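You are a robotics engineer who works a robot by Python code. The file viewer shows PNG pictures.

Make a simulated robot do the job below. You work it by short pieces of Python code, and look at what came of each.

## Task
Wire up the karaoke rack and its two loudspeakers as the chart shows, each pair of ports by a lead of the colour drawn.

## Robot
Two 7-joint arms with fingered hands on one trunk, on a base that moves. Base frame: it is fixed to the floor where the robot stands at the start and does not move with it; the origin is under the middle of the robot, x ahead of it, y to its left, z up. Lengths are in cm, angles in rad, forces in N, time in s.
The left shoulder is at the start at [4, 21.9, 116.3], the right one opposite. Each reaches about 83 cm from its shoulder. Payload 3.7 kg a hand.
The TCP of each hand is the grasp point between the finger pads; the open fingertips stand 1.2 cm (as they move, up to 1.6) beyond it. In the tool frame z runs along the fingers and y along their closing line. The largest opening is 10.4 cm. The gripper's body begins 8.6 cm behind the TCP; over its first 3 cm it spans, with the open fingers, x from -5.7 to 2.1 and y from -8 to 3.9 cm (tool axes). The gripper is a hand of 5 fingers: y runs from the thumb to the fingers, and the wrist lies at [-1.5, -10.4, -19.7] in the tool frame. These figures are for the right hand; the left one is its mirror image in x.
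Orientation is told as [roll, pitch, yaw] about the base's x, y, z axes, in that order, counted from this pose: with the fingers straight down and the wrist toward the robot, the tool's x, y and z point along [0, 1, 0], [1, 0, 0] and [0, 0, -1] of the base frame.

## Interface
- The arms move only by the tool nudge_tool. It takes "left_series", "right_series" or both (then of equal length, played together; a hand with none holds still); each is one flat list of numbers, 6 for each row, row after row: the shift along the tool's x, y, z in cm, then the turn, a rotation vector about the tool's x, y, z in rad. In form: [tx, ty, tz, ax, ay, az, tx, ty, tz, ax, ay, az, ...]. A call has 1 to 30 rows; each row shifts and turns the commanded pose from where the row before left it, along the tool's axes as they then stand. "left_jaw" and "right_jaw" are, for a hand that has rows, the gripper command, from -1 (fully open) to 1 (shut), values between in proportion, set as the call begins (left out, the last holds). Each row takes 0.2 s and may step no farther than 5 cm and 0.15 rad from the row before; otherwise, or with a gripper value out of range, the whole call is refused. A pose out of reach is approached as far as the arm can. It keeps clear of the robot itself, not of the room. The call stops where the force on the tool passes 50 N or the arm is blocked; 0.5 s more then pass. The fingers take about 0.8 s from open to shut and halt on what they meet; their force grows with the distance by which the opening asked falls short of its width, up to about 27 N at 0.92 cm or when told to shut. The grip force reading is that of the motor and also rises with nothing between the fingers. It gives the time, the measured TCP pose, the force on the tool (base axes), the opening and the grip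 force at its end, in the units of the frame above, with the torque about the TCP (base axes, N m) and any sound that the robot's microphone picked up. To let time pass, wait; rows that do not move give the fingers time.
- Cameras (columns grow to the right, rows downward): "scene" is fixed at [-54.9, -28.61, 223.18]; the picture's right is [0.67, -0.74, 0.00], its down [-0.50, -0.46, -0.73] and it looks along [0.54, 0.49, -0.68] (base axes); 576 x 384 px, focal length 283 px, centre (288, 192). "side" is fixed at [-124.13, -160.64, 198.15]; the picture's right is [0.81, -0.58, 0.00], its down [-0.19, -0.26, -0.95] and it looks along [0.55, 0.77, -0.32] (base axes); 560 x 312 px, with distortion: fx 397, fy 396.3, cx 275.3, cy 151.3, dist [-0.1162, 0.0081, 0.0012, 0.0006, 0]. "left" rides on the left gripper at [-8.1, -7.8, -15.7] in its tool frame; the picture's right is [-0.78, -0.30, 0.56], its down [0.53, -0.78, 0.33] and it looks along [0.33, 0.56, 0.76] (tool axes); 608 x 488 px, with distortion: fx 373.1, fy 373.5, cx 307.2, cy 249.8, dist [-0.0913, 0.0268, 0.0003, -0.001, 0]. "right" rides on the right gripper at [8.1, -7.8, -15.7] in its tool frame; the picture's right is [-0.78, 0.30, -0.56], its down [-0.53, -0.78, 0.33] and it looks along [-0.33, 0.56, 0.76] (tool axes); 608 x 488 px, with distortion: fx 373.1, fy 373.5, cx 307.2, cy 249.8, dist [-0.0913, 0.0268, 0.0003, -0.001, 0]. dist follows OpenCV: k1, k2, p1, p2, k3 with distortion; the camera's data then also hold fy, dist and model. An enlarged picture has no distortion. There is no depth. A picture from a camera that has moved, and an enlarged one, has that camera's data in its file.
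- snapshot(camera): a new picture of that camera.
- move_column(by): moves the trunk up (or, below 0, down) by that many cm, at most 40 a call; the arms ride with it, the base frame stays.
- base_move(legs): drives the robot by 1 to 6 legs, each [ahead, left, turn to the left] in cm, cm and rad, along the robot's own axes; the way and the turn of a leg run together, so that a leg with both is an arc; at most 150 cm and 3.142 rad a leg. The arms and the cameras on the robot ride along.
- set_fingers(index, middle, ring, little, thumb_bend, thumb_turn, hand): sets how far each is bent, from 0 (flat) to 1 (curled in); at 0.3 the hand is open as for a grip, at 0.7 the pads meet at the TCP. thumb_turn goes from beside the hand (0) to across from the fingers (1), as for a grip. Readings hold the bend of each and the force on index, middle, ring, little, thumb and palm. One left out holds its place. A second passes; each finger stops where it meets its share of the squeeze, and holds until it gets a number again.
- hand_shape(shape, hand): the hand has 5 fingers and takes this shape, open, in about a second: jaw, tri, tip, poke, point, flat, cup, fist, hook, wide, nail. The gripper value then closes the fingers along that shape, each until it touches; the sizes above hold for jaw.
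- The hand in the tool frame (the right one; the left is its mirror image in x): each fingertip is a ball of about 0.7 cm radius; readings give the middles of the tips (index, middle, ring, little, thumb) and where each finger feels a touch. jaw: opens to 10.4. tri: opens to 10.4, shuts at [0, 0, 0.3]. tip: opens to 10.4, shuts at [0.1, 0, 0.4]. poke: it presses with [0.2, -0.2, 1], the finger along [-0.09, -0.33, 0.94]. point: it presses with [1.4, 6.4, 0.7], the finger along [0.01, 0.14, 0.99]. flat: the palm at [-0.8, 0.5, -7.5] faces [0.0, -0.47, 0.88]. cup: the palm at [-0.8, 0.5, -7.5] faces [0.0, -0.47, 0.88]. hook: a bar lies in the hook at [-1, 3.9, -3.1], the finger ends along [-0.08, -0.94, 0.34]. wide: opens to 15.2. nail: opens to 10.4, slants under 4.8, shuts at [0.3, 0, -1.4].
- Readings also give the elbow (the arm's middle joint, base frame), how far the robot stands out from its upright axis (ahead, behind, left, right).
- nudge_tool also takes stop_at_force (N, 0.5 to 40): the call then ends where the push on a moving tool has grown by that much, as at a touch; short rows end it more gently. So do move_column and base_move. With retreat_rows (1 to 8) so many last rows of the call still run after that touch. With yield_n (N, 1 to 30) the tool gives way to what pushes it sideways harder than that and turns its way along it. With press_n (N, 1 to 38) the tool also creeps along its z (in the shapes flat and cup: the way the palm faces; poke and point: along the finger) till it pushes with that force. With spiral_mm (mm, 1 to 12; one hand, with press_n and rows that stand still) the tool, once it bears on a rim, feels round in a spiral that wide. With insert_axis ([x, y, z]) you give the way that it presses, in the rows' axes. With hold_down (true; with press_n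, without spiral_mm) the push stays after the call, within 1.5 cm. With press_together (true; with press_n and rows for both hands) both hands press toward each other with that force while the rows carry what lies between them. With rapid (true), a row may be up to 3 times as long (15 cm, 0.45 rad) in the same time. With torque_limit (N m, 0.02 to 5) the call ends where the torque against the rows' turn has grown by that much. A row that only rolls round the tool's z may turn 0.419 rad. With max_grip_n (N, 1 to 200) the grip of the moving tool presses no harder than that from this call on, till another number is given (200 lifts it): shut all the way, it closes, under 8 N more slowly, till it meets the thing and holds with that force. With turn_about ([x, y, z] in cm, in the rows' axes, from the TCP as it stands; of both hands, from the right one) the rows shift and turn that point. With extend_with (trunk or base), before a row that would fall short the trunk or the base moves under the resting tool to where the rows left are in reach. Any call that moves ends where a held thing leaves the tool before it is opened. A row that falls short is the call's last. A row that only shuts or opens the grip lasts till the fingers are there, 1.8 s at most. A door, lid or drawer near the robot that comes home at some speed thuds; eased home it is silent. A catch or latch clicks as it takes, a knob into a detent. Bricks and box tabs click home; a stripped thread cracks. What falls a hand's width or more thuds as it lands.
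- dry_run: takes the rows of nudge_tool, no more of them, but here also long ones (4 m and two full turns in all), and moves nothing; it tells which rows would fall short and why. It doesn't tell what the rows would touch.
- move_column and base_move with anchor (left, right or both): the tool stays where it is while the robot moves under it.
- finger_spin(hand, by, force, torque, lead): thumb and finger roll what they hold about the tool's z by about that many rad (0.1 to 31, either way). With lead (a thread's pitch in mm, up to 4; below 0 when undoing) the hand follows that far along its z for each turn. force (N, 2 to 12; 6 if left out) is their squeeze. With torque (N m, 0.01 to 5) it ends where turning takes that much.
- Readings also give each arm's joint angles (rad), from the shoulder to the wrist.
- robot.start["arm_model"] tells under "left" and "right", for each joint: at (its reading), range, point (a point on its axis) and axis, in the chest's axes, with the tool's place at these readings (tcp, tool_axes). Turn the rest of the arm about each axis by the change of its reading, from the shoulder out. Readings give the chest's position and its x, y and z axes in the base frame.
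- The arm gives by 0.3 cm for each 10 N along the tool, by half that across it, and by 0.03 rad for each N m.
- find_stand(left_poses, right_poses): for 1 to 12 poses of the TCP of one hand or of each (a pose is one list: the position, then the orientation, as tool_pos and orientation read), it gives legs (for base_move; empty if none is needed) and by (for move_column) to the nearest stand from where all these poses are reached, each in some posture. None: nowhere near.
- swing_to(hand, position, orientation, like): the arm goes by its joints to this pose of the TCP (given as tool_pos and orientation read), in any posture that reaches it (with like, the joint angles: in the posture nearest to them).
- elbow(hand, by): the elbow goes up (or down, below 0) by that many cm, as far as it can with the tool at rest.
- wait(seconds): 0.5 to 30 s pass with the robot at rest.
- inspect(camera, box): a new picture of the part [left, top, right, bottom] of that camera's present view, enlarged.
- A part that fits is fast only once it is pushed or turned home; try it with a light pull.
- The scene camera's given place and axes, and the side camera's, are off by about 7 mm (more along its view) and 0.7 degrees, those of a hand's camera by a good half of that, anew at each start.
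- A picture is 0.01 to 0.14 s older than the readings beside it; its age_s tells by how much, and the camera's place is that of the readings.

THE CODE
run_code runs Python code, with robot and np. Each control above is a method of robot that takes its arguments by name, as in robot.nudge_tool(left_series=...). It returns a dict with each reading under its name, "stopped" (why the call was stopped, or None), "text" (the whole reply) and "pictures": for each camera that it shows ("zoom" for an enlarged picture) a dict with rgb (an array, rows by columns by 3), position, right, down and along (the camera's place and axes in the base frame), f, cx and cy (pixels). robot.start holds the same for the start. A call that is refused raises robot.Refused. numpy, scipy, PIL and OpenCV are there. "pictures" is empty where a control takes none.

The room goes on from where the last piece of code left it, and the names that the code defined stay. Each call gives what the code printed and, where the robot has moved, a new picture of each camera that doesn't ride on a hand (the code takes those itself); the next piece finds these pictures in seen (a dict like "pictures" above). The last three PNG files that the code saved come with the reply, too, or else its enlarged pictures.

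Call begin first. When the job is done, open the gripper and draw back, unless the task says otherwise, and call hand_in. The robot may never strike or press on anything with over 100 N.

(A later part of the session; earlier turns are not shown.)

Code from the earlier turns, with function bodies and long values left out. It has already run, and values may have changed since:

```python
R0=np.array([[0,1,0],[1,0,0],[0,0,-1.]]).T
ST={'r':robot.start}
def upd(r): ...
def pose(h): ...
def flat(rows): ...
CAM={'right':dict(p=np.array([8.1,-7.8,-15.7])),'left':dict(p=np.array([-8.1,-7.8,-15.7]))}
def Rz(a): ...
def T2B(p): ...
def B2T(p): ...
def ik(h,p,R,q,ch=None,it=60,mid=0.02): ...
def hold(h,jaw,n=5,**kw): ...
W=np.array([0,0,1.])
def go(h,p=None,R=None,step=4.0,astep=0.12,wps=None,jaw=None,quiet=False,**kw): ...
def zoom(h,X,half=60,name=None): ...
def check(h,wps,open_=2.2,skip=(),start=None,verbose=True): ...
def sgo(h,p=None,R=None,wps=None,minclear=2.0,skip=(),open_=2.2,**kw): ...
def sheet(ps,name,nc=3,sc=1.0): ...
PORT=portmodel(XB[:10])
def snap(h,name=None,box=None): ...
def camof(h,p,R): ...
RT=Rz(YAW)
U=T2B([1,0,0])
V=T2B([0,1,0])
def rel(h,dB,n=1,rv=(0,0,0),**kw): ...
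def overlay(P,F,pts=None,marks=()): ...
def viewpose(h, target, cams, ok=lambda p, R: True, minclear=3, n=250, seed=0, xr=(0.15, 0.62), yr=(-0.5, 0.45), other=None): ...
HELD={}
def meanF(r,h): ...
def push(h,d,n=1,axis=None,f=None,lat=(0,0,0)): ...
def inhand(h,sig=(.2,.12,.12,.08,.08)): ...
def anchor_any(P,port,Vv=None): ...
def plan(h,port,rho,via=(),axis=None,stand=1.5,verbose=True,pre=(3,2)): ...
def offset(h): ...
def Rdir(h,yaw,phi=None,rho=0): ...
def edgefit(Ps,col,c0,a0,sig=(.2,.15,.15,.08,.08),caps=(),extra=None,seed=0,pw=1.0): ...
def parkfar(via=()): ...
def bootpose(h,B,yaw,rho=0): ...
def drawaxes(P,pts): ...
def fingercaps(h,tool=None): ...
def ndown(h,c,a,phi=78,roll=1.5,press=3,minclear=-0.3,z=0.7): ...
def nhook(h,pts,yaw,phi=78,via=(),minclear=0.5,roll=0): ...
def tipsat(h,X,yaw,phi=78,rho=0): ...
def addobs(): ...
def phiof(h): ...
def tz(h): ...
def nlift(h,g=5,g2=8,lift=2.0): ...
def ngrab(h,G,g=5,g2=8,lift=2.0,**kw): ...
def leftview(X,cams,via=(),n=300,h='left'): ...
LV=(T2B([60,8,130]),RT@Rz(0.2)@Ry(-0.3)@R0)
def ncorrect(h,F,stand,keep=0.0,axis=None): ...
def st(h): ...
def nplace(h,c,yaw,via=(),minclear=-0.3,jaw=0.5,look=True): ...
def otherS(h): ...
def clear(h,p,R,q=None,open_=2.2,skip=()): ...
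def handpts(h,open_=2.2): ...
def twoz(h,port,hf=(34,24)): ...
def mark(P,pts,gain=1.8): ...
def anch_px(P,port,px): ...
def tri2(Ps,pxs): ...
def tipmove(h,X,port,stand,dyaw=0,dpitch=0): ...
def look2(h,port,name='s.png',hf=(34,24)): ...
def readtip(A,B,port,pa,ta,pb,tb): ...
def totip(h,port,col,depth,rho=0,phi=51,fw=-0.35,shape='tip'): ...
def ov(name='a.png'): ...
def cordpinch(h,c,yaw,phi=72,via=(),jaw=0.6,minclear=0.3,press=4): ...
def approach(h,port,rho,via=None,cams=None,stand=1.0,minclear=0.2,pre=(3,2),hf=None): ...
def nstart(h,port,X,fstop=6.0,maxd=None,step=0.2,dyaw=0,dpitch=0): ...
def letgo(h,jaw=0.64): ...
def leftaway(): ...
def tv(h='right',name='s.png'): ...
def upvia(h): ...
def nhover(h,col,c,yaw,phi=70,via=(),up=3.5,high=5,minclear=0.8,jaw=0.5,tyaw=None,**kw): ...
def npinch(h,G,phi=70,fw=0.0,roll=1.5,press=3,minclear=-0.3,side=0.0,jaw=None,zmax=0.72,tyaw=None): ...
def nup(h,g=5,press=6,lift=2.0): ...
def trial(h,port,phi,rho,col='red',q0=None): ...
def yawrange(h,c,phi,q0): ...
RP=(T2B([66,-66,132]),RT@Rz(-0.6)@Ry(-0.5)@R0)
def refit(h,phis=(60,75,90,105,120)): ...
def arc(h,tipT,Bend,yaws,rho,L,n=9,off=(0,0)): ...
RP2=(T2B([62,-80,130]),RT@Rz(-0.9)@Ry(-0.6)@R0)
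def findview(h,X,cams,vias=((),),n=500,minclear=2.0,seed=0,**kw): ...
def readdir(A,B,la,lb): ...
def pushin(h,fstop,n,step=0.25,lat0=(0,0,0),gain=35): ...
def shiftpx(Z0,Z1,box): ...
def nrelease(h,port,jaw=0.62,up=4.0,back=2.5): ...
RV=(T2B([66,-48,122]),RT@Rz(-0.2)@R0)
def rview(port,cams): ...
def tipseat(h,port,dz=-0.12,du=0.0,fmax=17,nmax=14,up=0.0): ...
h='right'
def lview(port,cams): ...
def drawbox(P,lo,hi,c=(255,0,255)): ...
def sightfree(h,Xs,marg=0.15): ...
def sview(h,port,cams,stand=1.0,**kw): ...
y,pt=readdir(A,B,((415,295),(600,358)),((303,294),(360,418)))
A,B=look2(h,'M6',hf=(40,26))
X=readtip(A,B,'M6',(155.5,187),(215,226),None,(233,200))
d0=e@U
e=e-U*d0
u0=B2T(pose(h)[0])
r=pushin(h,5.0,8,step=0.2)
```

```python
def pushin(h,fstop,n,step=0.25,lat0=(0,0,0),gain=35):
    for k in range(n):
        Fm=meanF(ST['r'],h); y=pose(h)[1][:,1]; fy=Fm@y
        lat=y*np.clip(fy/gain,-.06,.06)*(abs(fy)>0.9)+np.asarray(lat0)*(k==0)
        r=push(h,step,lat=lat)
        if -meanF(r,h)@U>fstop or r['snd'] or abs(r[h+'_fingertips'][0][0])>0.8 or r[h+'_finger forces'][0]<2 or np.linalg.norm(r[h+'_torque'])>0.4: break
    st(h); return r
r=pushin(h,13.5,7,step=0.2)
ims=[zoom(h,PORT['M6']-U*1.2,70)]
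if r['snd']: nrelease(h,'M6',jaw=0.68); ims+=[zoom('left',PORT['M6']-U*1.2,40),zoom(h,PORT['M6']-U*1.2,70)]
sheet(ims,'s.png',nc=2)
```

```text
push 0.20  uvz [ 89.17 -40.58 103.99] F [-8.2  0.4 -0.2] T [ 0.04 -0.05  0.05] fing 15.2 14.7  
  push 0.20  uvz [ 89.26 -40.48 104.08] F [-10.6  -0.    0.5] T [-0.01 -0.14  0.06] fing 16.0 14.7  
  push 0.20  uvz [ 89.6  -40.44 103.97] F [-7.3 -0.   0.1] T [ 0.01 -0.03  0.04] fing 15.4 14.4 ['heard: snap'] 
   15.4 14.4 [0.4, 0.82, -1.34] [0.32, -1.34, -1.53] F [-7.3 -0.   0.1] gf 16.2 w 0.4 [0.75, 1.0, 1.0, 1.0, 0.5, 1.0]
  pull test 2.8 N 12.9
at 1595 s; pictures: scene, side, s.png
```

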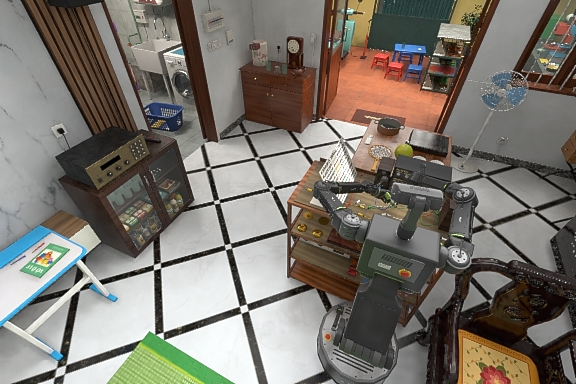

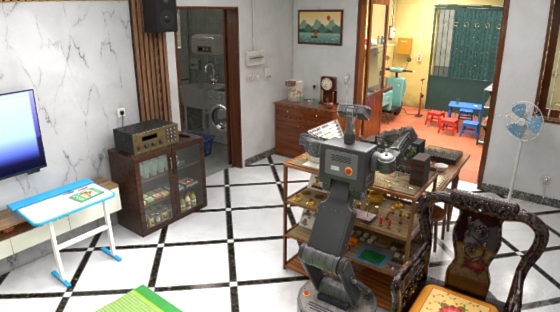

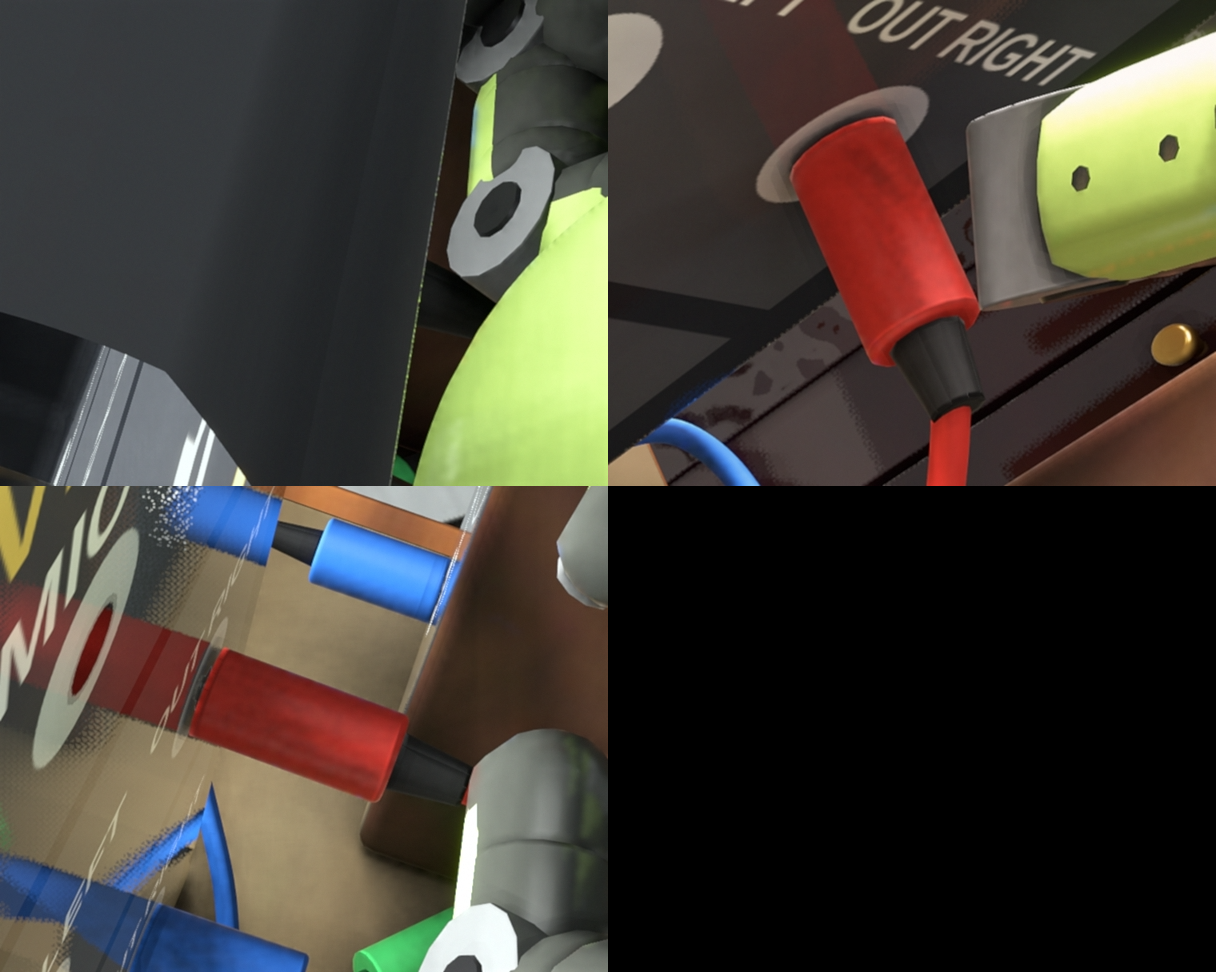

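```python
p,R=pose('right'); sgo('right',wps=[(p-U*3+W*3+V*2,R)],minclear=0.2,quiet=True)
leftaway(); Pl,Pr=ov()
for port in ('M5','M4','M3','M2','M1'):
    print(port,[(rho,)+trial('left',port,67,rho,q0=np.array([1.6,0.3,-1.85,1.3,-2.05,1.2,-0.1]))[:3] for rho in (-20,-35,-50,-65)])
```

```text
M5 [(-20, (1.0, 'rack', 'hand', 2), 0.02, np.float64(10.21)), (-35, (1.0, 'rack', 'hand', 2), 0.02, np.float64(10.2)), (-50, (1.0, 'rack', 'hand', 2), 0.19, np.float64(0.0)), (-65, (0.9, 'rack', 'hand', 49), 0.36, np.float64(0.0))]
M4 [(-20, (1.0, 'rack', 'hand', 2), 0.02, np.float64(9.93)), (-35, (1.0, 'rack', 'hand', 2), 0.19, np.float64(0.0)), (-50, (1.0, 'rack', 'hand', 2), 0.38, np.float64(0.0)), (-65, (0.9, 'rack', 'hand', 49), 0.52, np.float64(0.0))]
M3 [(-20, (1.0, 'rack', 'hand', 2), 0.19, np.float64(0.0)), (-35, (1.0, 'rack', 'hand', 2), 0.38, np.float64(0.0)), (-50, (1.0, 'rack', 'hand', 2), 0.54, np.float64(0.0)), (-65, (0.9, 'rack', 'hand', 49), 0.66, np.float64(0.0))]
M2 [(-20, (1.0, 'rack', 'hand', 2), 0.37, np.float64(0.0)), (-35, (1.0, 'rack', 'hand', 2), 0.53, np.float64(0.0)), (-50, (1.0, 'rack', 'hand', 2), 0.67, np.float64(0.0)), (-65, (1.0, 'rack', 'hand', 2), 0.78, np.float64(0.0))]
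M1 [(-20, (1.0, 'rack', 'hand', 2), 0.51, np.float64(0.0)), (-35, (1.0, 'rack', 'hand', 2), 0.65, np.float64(0.0)), (-50, (1.0, 'rack', 'hand', 2), 0.78, np.float64(0.0)), (-65, (1.0, 'rack', 'hand', 2), 0.89, np.float64(0.0))]
at 1607 s; pictures: scene, side, a.png
```

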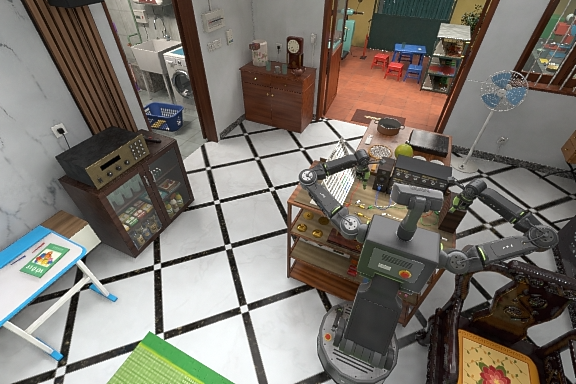

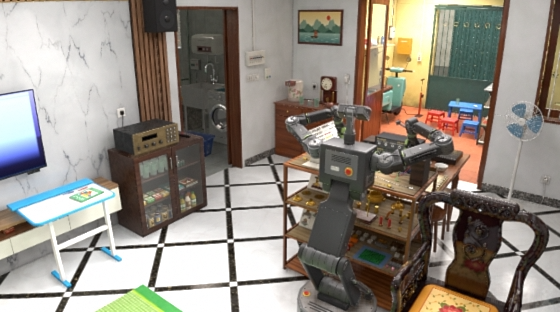

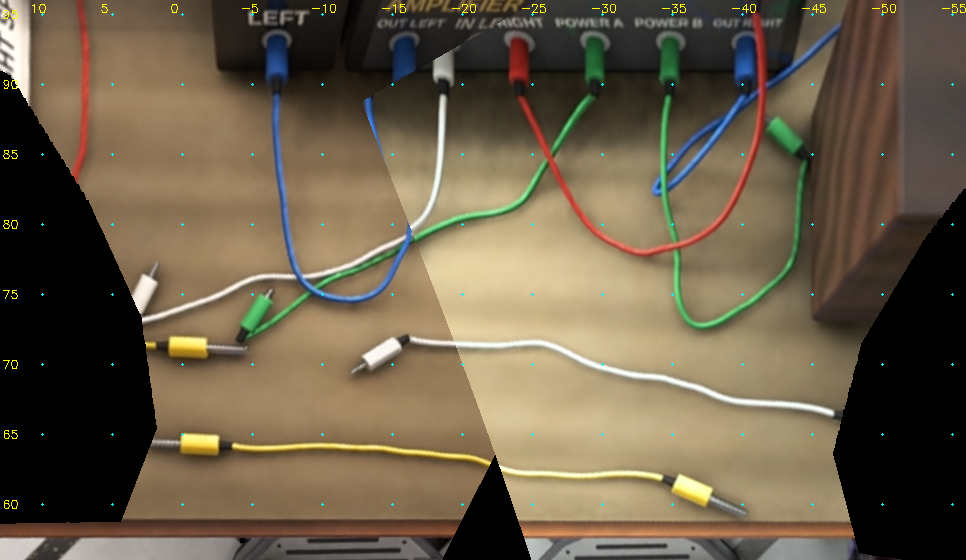

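```python
sgo('right',*RP,quiet=True); h='left'
G=nhover(h,'white',(75,2.6),-25,phi=68,tyaw=3,via=[(T2B([70,0,112]),Rdir(h,-10,np.radians(70)))],high=0)
a,G2=npinch(h,G,phi=68,fw=0.0,tyaw=3,roll=1.0)
sheet([overlay(G['Z'],G),ST['Zd'],snap(h)],'s.png',nc=2)
```

```text
white c [74.77  2.9  95.29] yaw -26.3 pitch -0.3 r 0.600 L 2.610 [(0.56, 103)]
  tips z-ZT [0.47 0.45] F [-0.2  0.3  3.1] [0.1, 0.0, 0.0, 0.0, 1.6, 0.0] [None, None, None, None, [0.17, -2.33, -0.76]]
at 1621 s; pictures: scene, side, s.png
```

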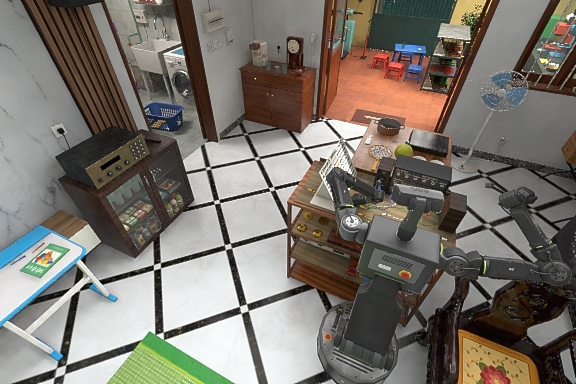

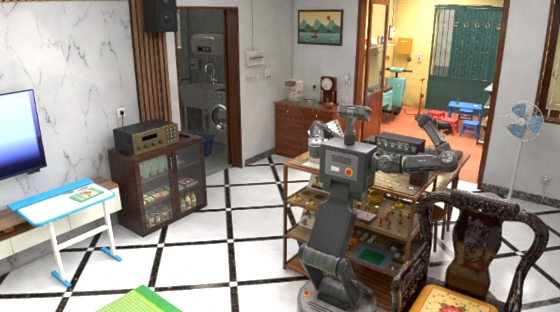

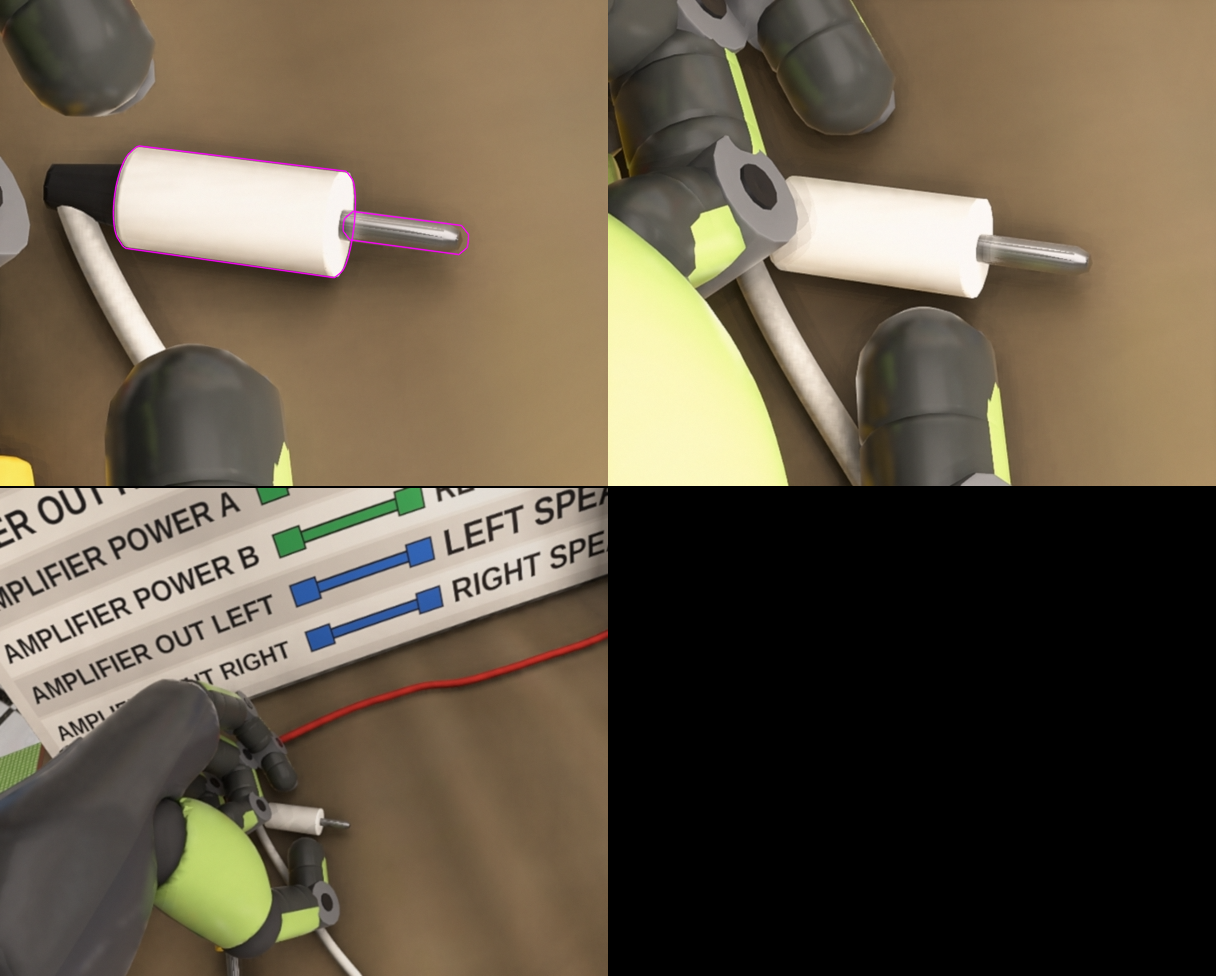

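```python
F=nup(h,press=5); r=hold(h,1,n=3,max_grip_n=16); upd(robot.wait(seconds=0.5)); F=inhand(h,sig=(.15,.1,.1,.05,.05)); print(phiof(h),offset(h))
wps=[bootpose(h,[70.5,2.5,102],5),bootpose(h,[65,-4,106],0),bootpose(h,[61.5,-14,106],-30),bootpose(h,[61.5,-22,107],-50)]
check(h,wps,skip=('tips',)); sgo(h,wps=wps,step=1.2,astep=0.06,skip=('tips',),quiet=True); upd(robot.wait(seconds=0.5)); st(h)
sheet([overlay(F['Z'],F),snap(h)],'s.png',nc=2)
```

```text
closed  [4.8, 0.0, 0.1, 0.0, 7.3, 0.0] 0.85 [0.38 0.47]
  held 2.5 2.6 ct [ 0.16  0.05 -1.62] at [-0.9  -0.23  0.37] [(0.43, 74)] tips [-0.26, 1.0, -1.39] [-0.3, -1.35, -1.65]
  phi 67.9 [ 0.08 -0.48]
   2.5 2.6 [-0.26, 1.0, -1.39] [-0.3, -1.35, -1.65] F [ 0.1  0.3 -0.1] gf 2.8 w 0.83 [0.74, 0.98, 0.99, 1.0, 0.5, 1.0]
  held 5.3 5.6 ct [ 0.16 -0.03 -1.58] at [-0.91 -0.2   0.35] [(0.45, 76)] tips [-0.47, 0.82, -1.39] [-0.32, -1.25, -1.48]
68.9508536703833 (0.06474027410321298, -0.5903468201620004)
check left clear (6.8, 'table', 'hand', 9) margin 0.24 err 0.00 q [ 2.15  0.01 -1.96  2.09 -1.71  1.53 -0.11]
   5.8 5.8 [-0.47, 0.82, -1.39] [-0.45, -1.33, -1.43] F [-0.  -0.  -0.2] gf 7.2 w 0.62 [0.75, 1.0, 1.0, 1.0, 0.5, 1.0]
at 1635 s; pictures: scene, side, s.png
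```

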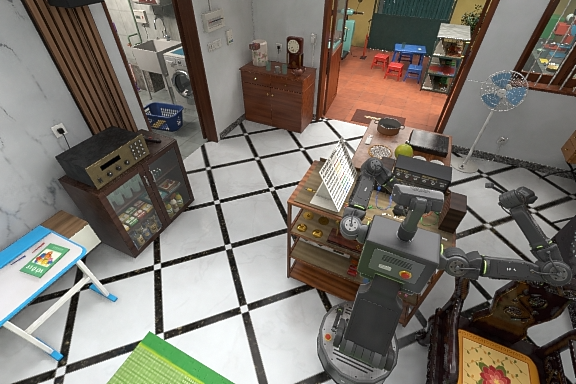

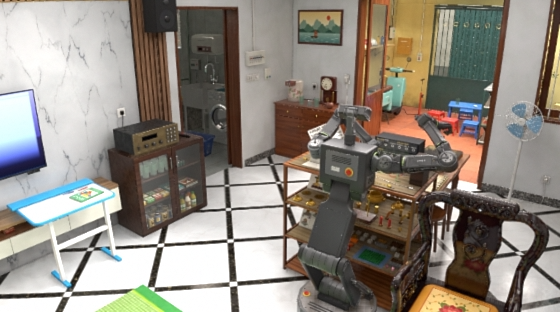

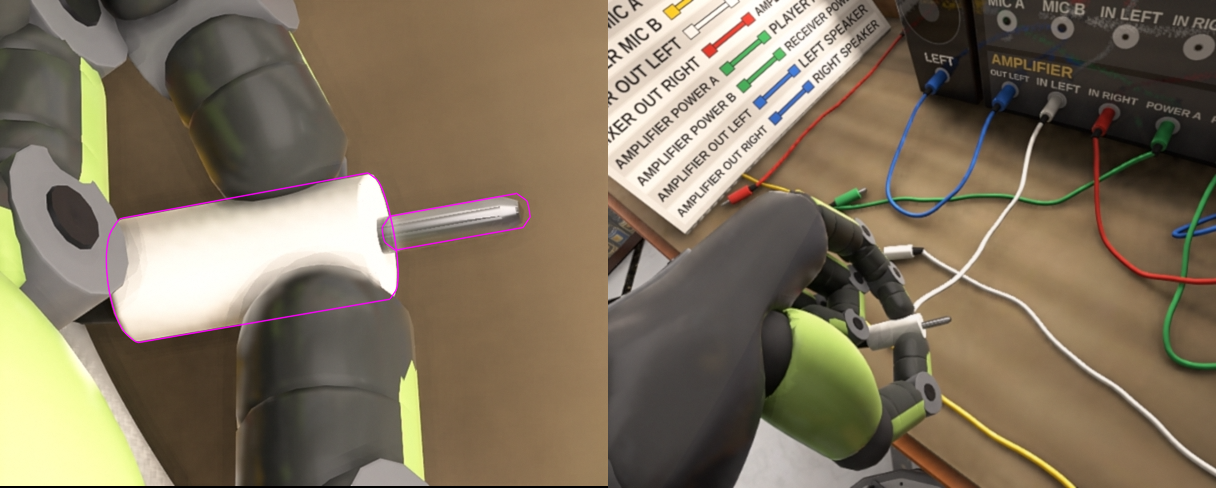

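```python
F=inhand(h,sig=(.15,.1,.1,.06,.06))
via=[bootpose(h,[68,-28,113],-40,-15),bootpose(h,[76,-32,113],-15,-45)]
wps,c=plan(h,'M5',-55,via=via,stand=1.0,pre=(3,2))
sgo(h,wps=wps,minclear=0.3,skip=('tips',),open_=1.3,step=1.5,astep=0.07,quiet=True); upd(robot.wait(seconds=0.5)); st(h)
sgo('right',*RV,quiet=True)
sview('right','M5',[[70,-52,124],[66,-48,124],[76,-54,126],[64,-44,122]],n=900)
A,B=look2(h,'M5',hf=(40,26))
```

```text
held 5.8 5.8 ct [ 0.13 -0.07 -1.57] at [-0.93 -0.16  0.32] [(0.38, 79)] tips [-0.47, 0.82, -1.39] [-0.45, -1.33, -1.43]
check left clear (-0.2, 'rack', 'hand', 10) margin 0.02 err 4.11 q [ 1.6  -0.38 -1.53  0.07 -1.44  1.33 -0.75]
   6.1 6.0 [-0.41, 0.74, -1.41] [-0.28, -1.32, -1.6] F [ 0.   0.  -0.1] gf 7.5 w 0.64 [0.75, 1.0, 1.0, 1.0, 0.5, 1.0]
  candidates 0
Traceback (most recent call last):
  File "code237", line 7, in <module>
    sview('right','M5',[[70,-52,124],[66,-48,124],[76,-54,126],[64,-44,122]],n=900)
    ~~~~~^^^^^^^^^^^^^^^^^^^^^^^^^^^^^^^^^^^^^^^^^^^^^^^^^^^^^^^^^^^^^^^^^^^^^^^^^^
  File "code230", line 14, in sview
    X=PORT[port]; return findview(h,X-U*1.2,cams,vias=vias,ok=sightfree(h,[X,X-U*stand,X-U*(stand+0.5)]),**kw)
                         ~~~~~~~~^^^^^^^^^^^^^^^^^^^^^^^^^^^^^^^^^^^^^^^^^^^^^^^^^^^^^^^^^^^^^^^^^^^^^^^^^^^^^
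  File "code215", line 10, in findview
    print('  no view',c['clear'],c['err'],c['margin']); return False
                      ^
UnboundLocalError: cannot access local variable 'c' where it is not associated with a value
at 1644 s; pictures: scene, side, 2084_zoom.png
```

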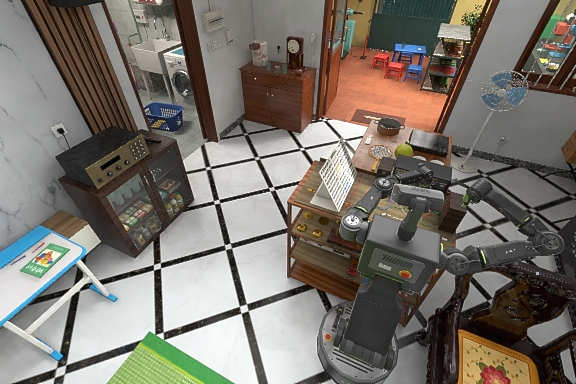

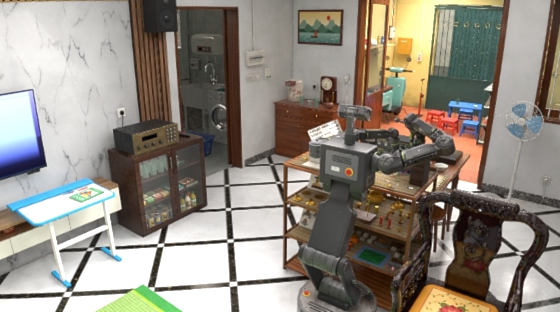

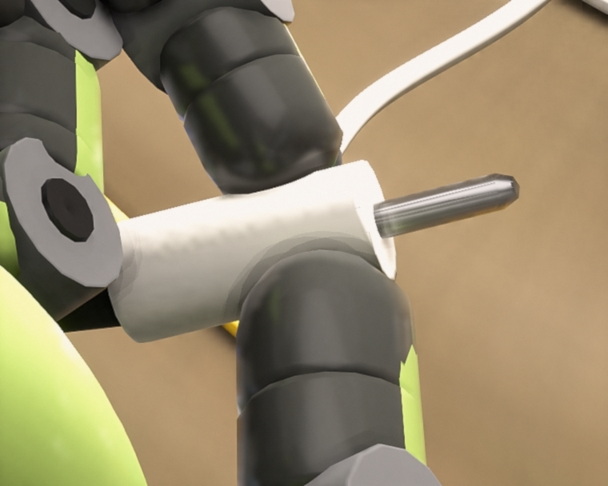

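```python
p,R=pose(h); q=np.array(ST['r'][h+'_joint angles']); print(q,B2T(p))
for d in (1.0,1.6,2.2): print(d,ik(h,p+U*d,R,q,it=60,mid=0.0))
dr=robot.dry_run(left_series=flat([list(R.T@(U*0.5))+[0,0,0]]*5)); print(dr['text'][:600])
X=PORT['M5']
for cams in ([[70,-52,124]],[[66,-48,118]],[[64,-42,122]],[[80,-54,128]],[[84,-50,130]],[[60,-48,112]]):
    okf=sightfree('right',[X,X-U*1.0],marg=-0.05)
    print(cams,okf(T2B(cams[0])-R@CAM['right']['p'],R),len(viewpose('right',X-U*1.2,cams,n=250,minclear=2.5)),len(viewpose('right',X-U*1.2,cams,n=250,minclear=2.5,ok=okf)))
sheet([snap('left'),snap('right')],'s.png',nc=2)
```

```text
[ 1.64 -0.19 -1.64  0.62 -1.4   1.28 -0.44] [ 87.58 -36.03 104.35]
1.0 (array([ 1.63, -0.25, -1.63,  0.47, -1.39,  1.29, -0.53]), np.float64(4.9002985577337634e-14), np.float64(7.609797696892635e-16))
1.6 (array([ 1.62, -0.31, -1.62,  0.34, -1.38,  1.31, -0.61]), np.float64(3.499017183300205e-14), np.float64(5.797323914937733e-16))
2.2 (array([ 1.61, -0.38, -1.61,  0.14, -1.37,  1.33, -0.71]), np.float64(1.1963321660979738), np.float64(0.018255930566087954))
left hand would fall short: row 5 (row 5: joint 2 at its end (1 is at the shoulder); short by 0.5 cm and 0.0 rad; no clear posture reaches the last pose from here; it does with the base 10.0 cm ahead and 0.0 to the left; it does with the tool turned by [-0.419, -0.314, -0.035] rad about the base axes; with extend_with the robot looks for a place from which the rows are in reach)
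left fingertips at the last pose, as now bent (base frame): [[96.0, -6.5, 104.6], [93.1, -5.0, 107.9], [91.4, -5.7, 108.4], [90.2, -6.2, 108.7], [96.6, -7.5, 106.4]]
[[70, -52, 124]] False 0 0
[[66, -48, 118]] True 3 1
[[64, -42, 122]] False 9 2
[[80, -54, 128]] True 1 1
[[84, -50, 130]] True 5 5
[[60, -48, 112]] True 0 0
at 1644 s; pictures: scene, side, s.png
```

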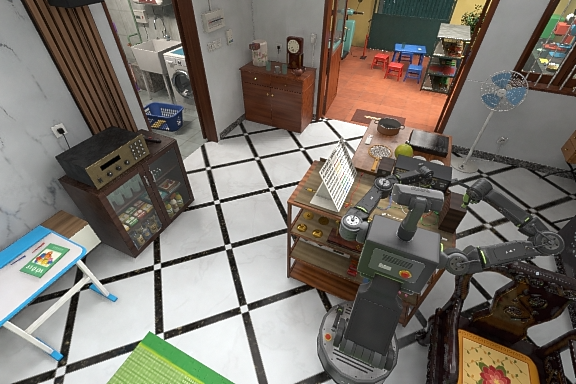

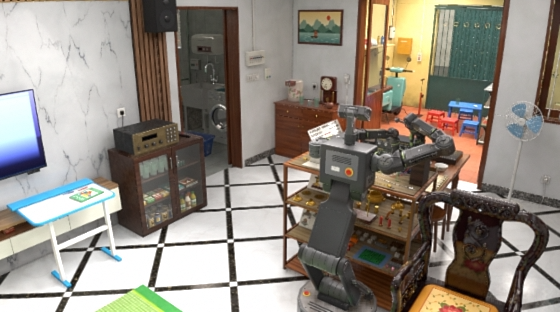

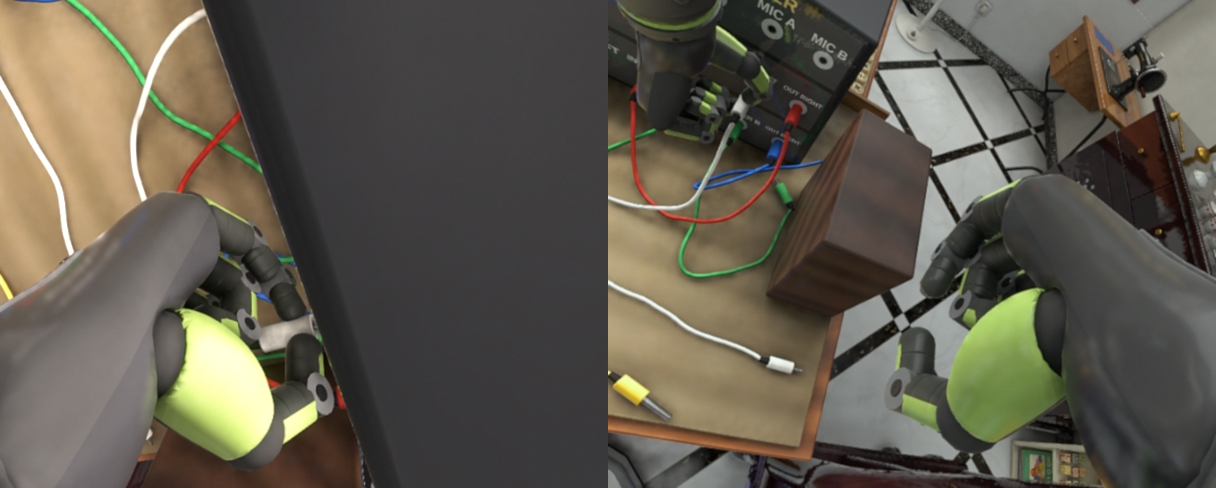

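```python
def gview(h,port,cams,n=700,stand=1.0,vias=None):
    X=PORT[port]; vias=vias or (((),[(T2B([64,-2,124]),None)],[(T2B([66,-6,120]),None)]) if h=='left' else ((),[(T2B([66,-44,122]),None)],[(T2B([72,-54,124]),None)]))
    o=viewpose(h,X-U*1.2,cams,n=n,minclear=2.5,ok=sightfree(h,[X,X-U*stand],marg=-0.05)); print('  candidates',len(o))
    for x in o[:12]:
        for via in vias:
            w=[(v_[0],x[2] if v_[1] is None else v_[1]) for v_ in via]+[(x[1],x[2])]; c=check(h,w,verbose=False)
            if c['clear'][0]>2.0 and c['err']<0.3 and c['margin']>0.1:
                r=go(h,wps=w,quiet=True); upd(robot.wait(seconds=0.5)); print('  cam',B2T(camof(h,*pose(h))[0]),'tcp',B2T(pose(h)[0])); return True
    print('  no view'); return False
def pview(h,port,half=28):
    P=anchor_any(zoom(h,PORT[port]-U*0.6,half),port); return P
MK=lambda port:[(PORT[port]-U*d,(0,255,255)) for d in (0,0.5,1.0,1.5)]
gview('right','M5',[[84,-50,130],[82,-52,129]]); A=pview('right','M5'); PA=pose('right')
gview('right','M5',[[66,-48,119],[66,-45,120],[68,-47,121]],n=1200); B=pview('right','M5'); PB=pose('right')
print(A['anch'],B['anch']); sheet([mark(A,MK('M5'),1.5),mark(B,MK('M5'),1.5)],'s.png',nc=2)
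```

```text
candidates 8
  cam [ 81.43 -50.35 133.18] tcp [ 89.05 -49.42 116.02]
  candidates 1
  no view
None None
at 1647 s; pictures: scene, side, s.png
```

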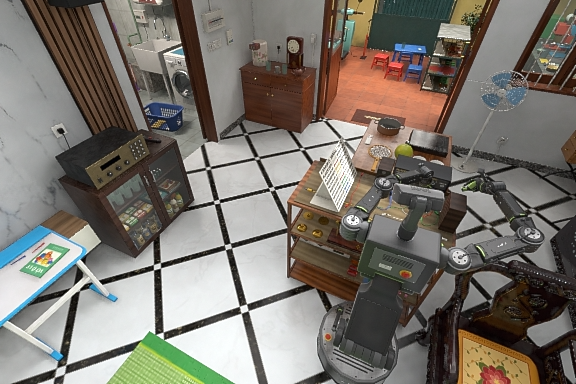

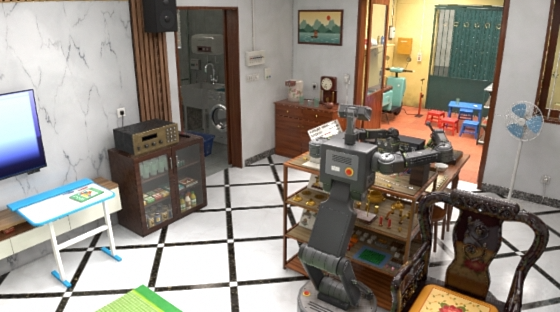

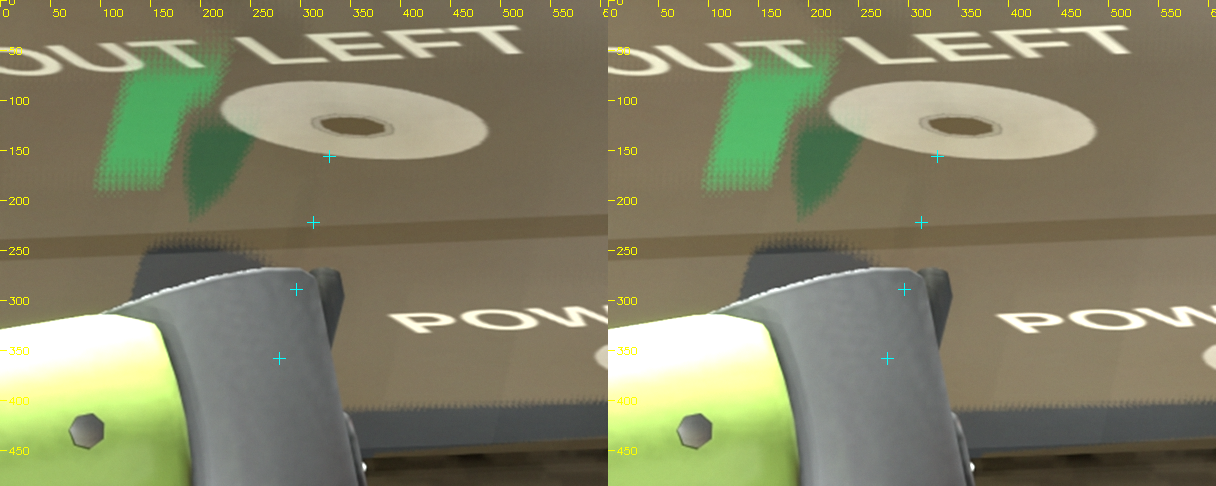

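```python
p,R=pose('right'); sgo('right',wps=[(p+W*6-U*5,R),RP],quiet=True); sgo('right',*RP2,quiet=True)
p,R=pose(h); F=None
via=[(p-U*4+W*1,R),bootpose(h,[74,-33,108],-25,-35),bootpose(h,[67,-36,105],-60,-10),bootpose(h,[64.3,-38.3,101],-85,0)]
check(h,via,skip=('tips',)); sgo(h,wps=via,step=1.3,astep=0.06,skip=('tips',),minclear=1.0,quiet=True); upd(robot.wait(seconds=0.5)); st(h)
F=inhand(h,sig=(.15,.1,.1,.06,.06)); print(phiof(h))
G=nplace(h,(64.1,-41.0),-85)
sheet([overlay(G['Z'],G),snap(h)],'s.png',nc=2)
```

```text
check left clear (4.5, 'rack', 'hand', 49) margin 0.19 err 0.00 q [ 1.8  -0.21 -1.88  1.73 -2.12  1.35 -0.7 ]
   5.6 5.2 [-0.43, 0.93, -1.34] [-0.38, -1.34, -1.46] F [-0.2 -0.   0.1] gf 6.7 w 0.64 [0.75, 1.0, 1.0, 1.0, 0.5, 1.0]
  held 5.6 5.2 ct [ 0.16 -0.12 -1.53] at [-0.93 -0.18  0.32] [(0.28, 82)] tips [-0.43, 0.93, -1.34] [-0.38, -1.34, -1.46]
70.97446722047883
white c [ 64.03 -41.1   95.31] yaw -84.7 pitch 0.2 r 0.600 L 2.610 [(0.56, 103)]
at 1666 s; pictures: scene, side, s.png
```

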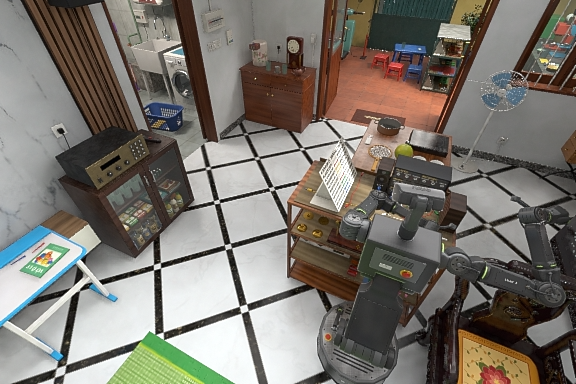

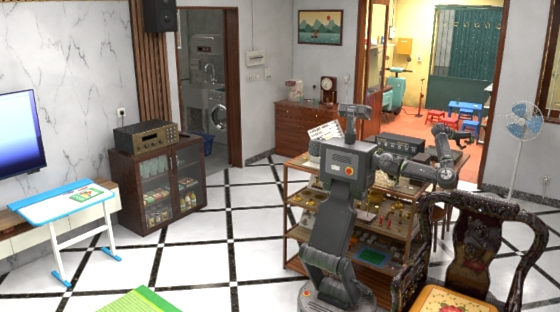

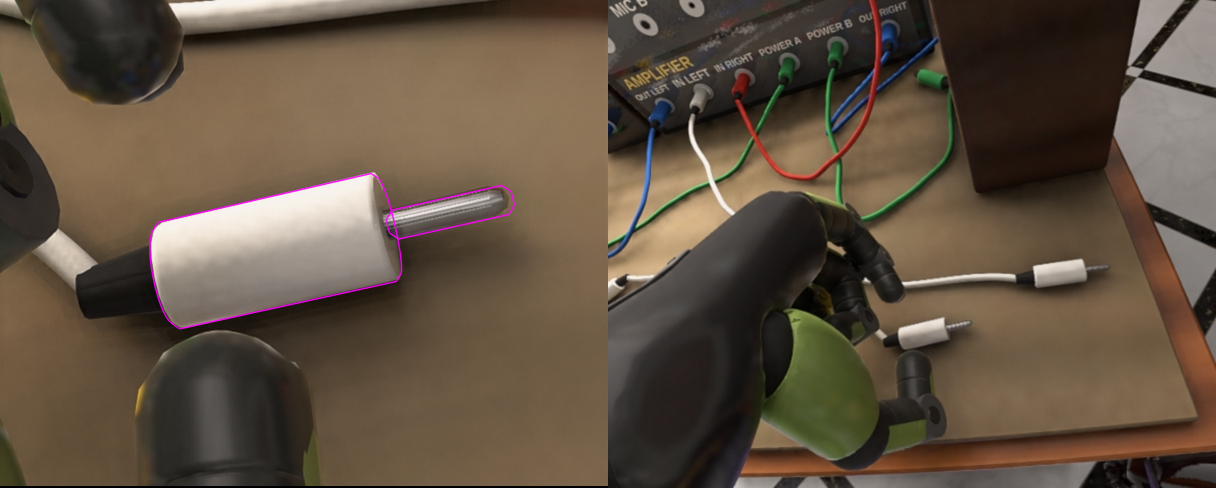

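```python
p,R=pose('left'); sgo('left',wps=[(p+W*10+V*3,R),(T2B([63,-12,120]),RT@Rz(0.0)@R0),LV],quiet=True); parkfar()
h='right'; sgo(h,*RP,quiet=True)
G=nhover(h,'white',(64.03,-41.1),-84.7,phi=67,tyaw=-76,via=[(T2B([62,-46,118]),Rdir(h,40,np.radians(70))),(T2B([62,-43,113]),Rdir(h,10,np.radians(70))),(T2B([62,-42,108]),Rdir(h,-50,np.radians(67)))],high=0,jaw=0.55)
a,G2=npinch(h,G,phi=67,fw=-0.3,tyaw=-76,minclear=0.8)
F=nup(h,press=5); r=hold(h,1,n=3,max_grip_n=16); upd(robot.wait(seconds=0.5)); F=inhand(h,sig=(.15,.1,.1,.05,.05)); print(phiof(h),offset(h))
sheet([overlay(G['Z'],G),ST['Zd'],overlay(F['Z'],F),snap(h)],'s.png',nc=2)
for rho in (-15,-8,0): wps,c=plan(h,'M5',rho,via=[(T2B([64,-40,108]),Rdir(h,-20,np.radians(67)))])
```

```text
white c [ 64.1  -41.14  95.3 ] yaw -85.6 pitch -2.3 r 0.600 L 2.610 [(0.58, 103)]
  tips z-ZT [0.88 0.97] F [ 0.7 -0.5  3.4] [0.0, 0.1, 3.5, 0.1, 0.0, 0.1] [None, None, [-3.44, 2.56, -2.9], None, None]
Traceback (most recent call last):
  File "code241", line 5, in <module>
    a,G2=npinch(h,G,phi=67,fw=-0.3,tyaw=-76,minclear=0.8)
         ~~~~~~^^^^^^^^^^^^^^^^^^^^^^^^^^^^^^^^^^^^^^^^^^
  File "code195", line 20, in npinch
    if zz.mean()>zmax: Image.fromarray(ST['Zd']['rgb']).save('bad.png'); raise RuntimeError('touched early')
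                                                                         ^^^^^^^^^^^^^^^^^^^^^^^^^^^^^^^^^^^
RuntimeError: touched early
at 1686 s; pictures: scene, side, bad.png
```

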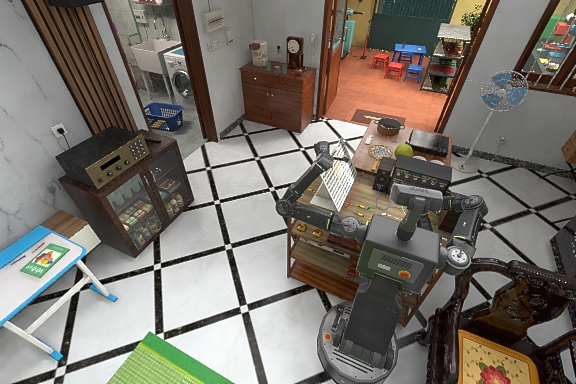

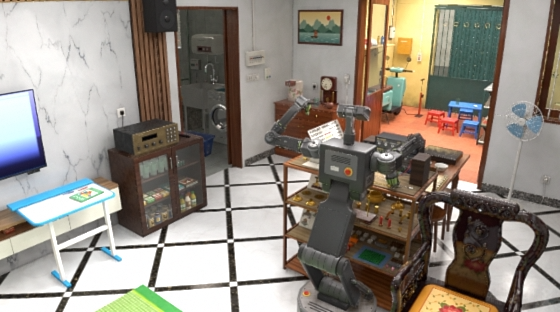

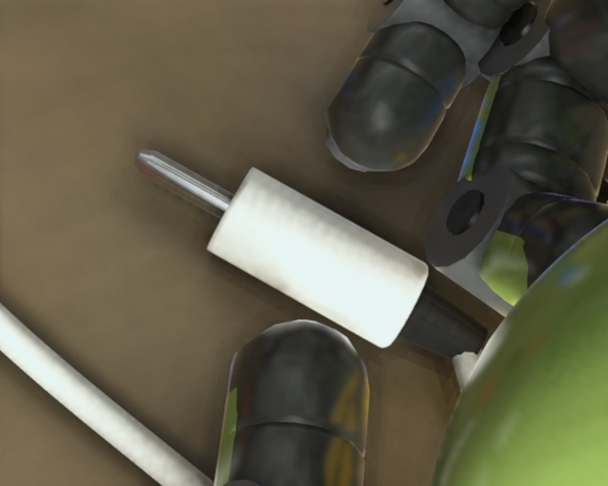

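```python
r=rel(h,W*1.2,2)
a,G2=npinch(h,G,phi=73,fw=-0.25,tyaw=-76,minclear=0.8)
F=nup(h,press=5); r=hold(h,1,n=3,max_grip_n=16); upd(robot.wait(seconds=0.5)); F=inhand(h,sig=(.15,.1,.1,.05,.05)); print(phiof(h),offset(h))
sheet([ST['Zd'],overlay(F['Z'],F)],'s.png',nc=2)
for rho in (-15,-8,0): wps,c=plan(h,'M5',rho,via=[(T2B([64,-40,108]),Rdir(h,-20,np.radians(67)))])
```

```text
tips z-ZT [0.4 0.5] F [ 0.4 -0.1  4.1] [0.0, 0.0, 2.4, 0.0, 0.0, 0.0] [None, None, [-3.41, 2.58, -2.97], None, None]
  closed  [6.8, 0.0, 0.1, 0.0, 6.1, 0.1] 0.65 [0.52 0.56]
  held 3.3 3.4 ct [ 0.21 -0.03 -0.99] at [0.93 0.04 0.36] [(0.42, 84)] tips [0.4, 0.93, -1.35] [0.23, -1.29, -1.5]
  phi 68.9 [0.44 0.06]
   3.3 3.4 [0.4, 0.93, -1.35] [0.23, -1.29, -1.5] F [0.1 0.1 0.1] gf 2.9 w 0.61 [0.75, 0.98, 0.99, 1.0, 0.5, 1.0]
  held 6.4 6.1 ct [ 0.18 -0.01 -0.96] at [0.93 0.02 0.36] [(0.42, 82)] tips [0.4, 0.79, -1.25] [0.23, -1.29, -1.5]
69.19371210607507 (0.43228958732704975, 0.027081330831975246)
check right clear (0.6, 'rack', 'hand', 2) margin 0.20 err 0.00 q [ 1.72 -0.07 -2.09  0.84 -1.94  1.76 -0.66]
check right clear (0.6, 'rack', 'hand', 2) margin 0.22 err 0.00 q [ 1.75 -0.01 -2.05  0.91 -1.89  1.71 -0.62]
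check right clear (0.6, 'rack', 'hand', 2) margin 0.22 err 0.00 q [ 1.77  0.07 -2.    0.98 -1.83  1.64 -0.58]
at 1699 s; pictures: scene, side, s.png
```

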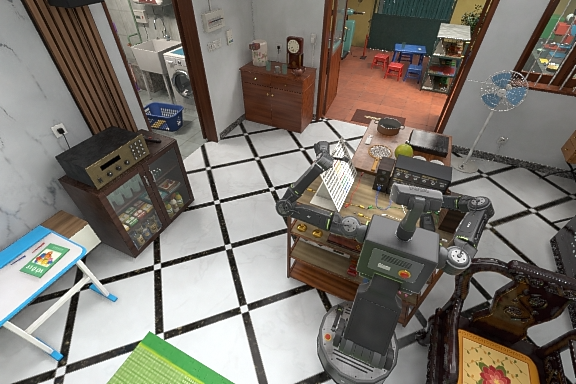

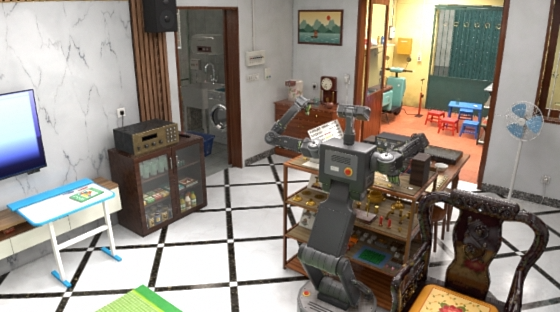

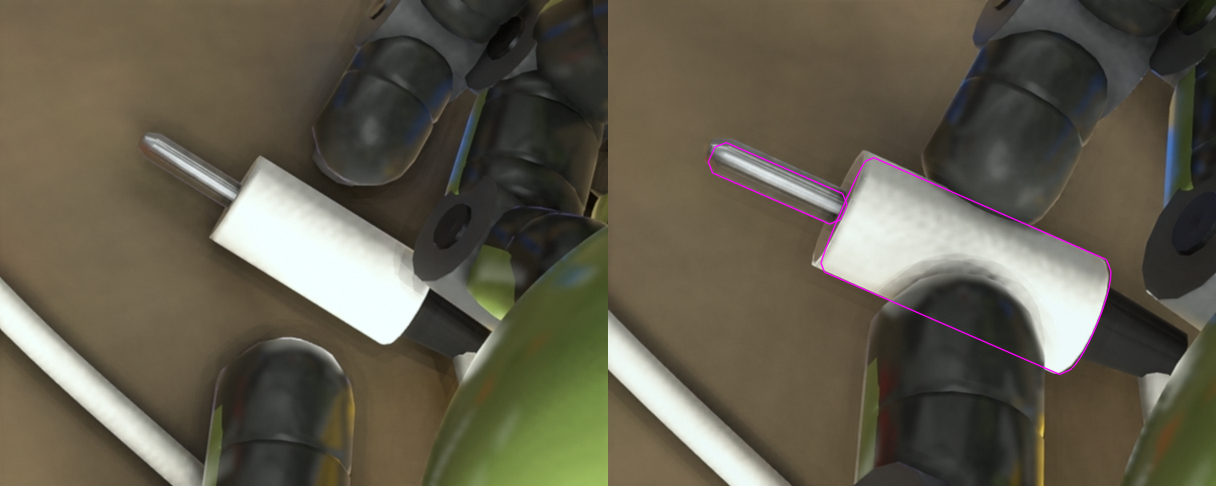

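```python
import inspect as I_
h='right'; st(h); p,R=pose(h)
Z=zoom(h,p+R@np.array([0.5,-0.25,-1.3]),80); P=snap(h)
sheet([Z,P],'s.png',nc=2)
r=ST['r']; print(r['right_fingertips'], r['right_finger forces'], r['right_gripper_width'])
```

```text
   6.4 6.1 [0.4, 0.79, -1.25] [0.23, -1.29, -1.5] F [-0.  -0.1 -0.3] gf 7.0 w 0.54 [0.75, 1.0, 1.0, 1.0, 0.5, 1.0]
[[0.4, 0.79, -1.25], [-0.95, -0.18, -5.84], [-2.53, -0.39, -6.47], [-3.65, -0.47, -6.99], [0.23, -1.29, -1.5]] [6.4, 0.1, 0.0, 0.0, 6.1, 0.1] 0.54
at 1699 s; pictures: s.png
```

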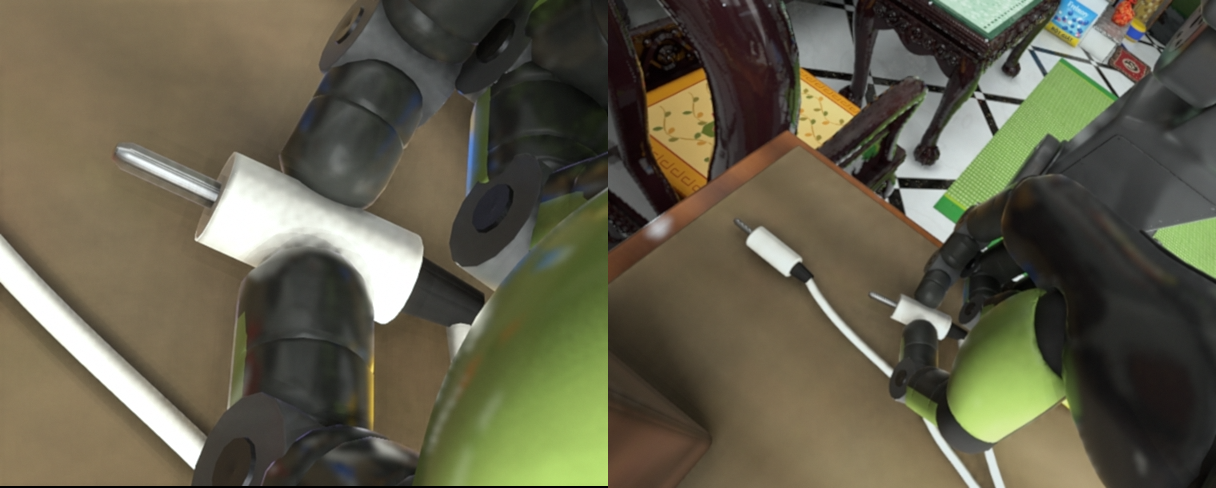

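```python
h='right'
ph=np.radians(69); HELD[h]=('white',np.array([0.45,-0.25,-1.33]),np.array([np.sin(ph),0.0,np.cos(ph)]))
F=inhand(h,sig=(.15,.04,.04,.04,.04)); print(phiof(h),offset(h))
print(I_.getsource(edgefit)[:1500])
print([k for k in F.keys()])
```

```text
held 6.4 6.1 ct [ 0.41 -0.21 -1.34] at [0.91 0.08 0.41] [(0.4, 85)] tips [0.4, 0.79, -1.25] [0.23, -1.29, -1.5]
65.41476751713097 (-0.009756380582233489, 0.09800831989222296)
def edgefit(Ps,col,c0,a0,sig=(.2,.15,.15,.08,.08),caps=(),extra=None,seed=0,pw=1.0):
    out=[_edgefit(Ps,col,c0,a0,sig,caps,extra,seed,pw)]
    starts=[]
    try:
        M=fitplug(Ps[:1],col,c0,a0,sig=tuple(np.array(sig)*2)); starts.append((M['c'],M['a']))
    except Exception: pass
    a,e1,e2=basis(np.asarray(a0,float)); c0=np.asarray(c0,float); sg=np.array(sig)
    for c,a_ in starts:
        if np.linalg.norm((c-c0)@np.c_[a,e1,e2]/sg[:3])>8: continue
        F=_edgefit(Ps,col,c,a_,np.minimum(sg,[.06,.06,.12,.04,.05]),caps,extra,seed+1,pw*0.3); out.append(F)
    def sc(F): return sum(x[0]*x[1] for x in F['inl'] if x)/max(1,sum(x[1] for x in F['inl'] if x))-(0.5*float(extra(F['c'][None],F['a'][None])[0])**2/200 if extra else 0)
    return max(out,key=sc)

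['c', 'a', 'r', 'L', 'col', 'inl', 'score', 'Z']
at 1699 s; pictures: 2149_zoom.png
```

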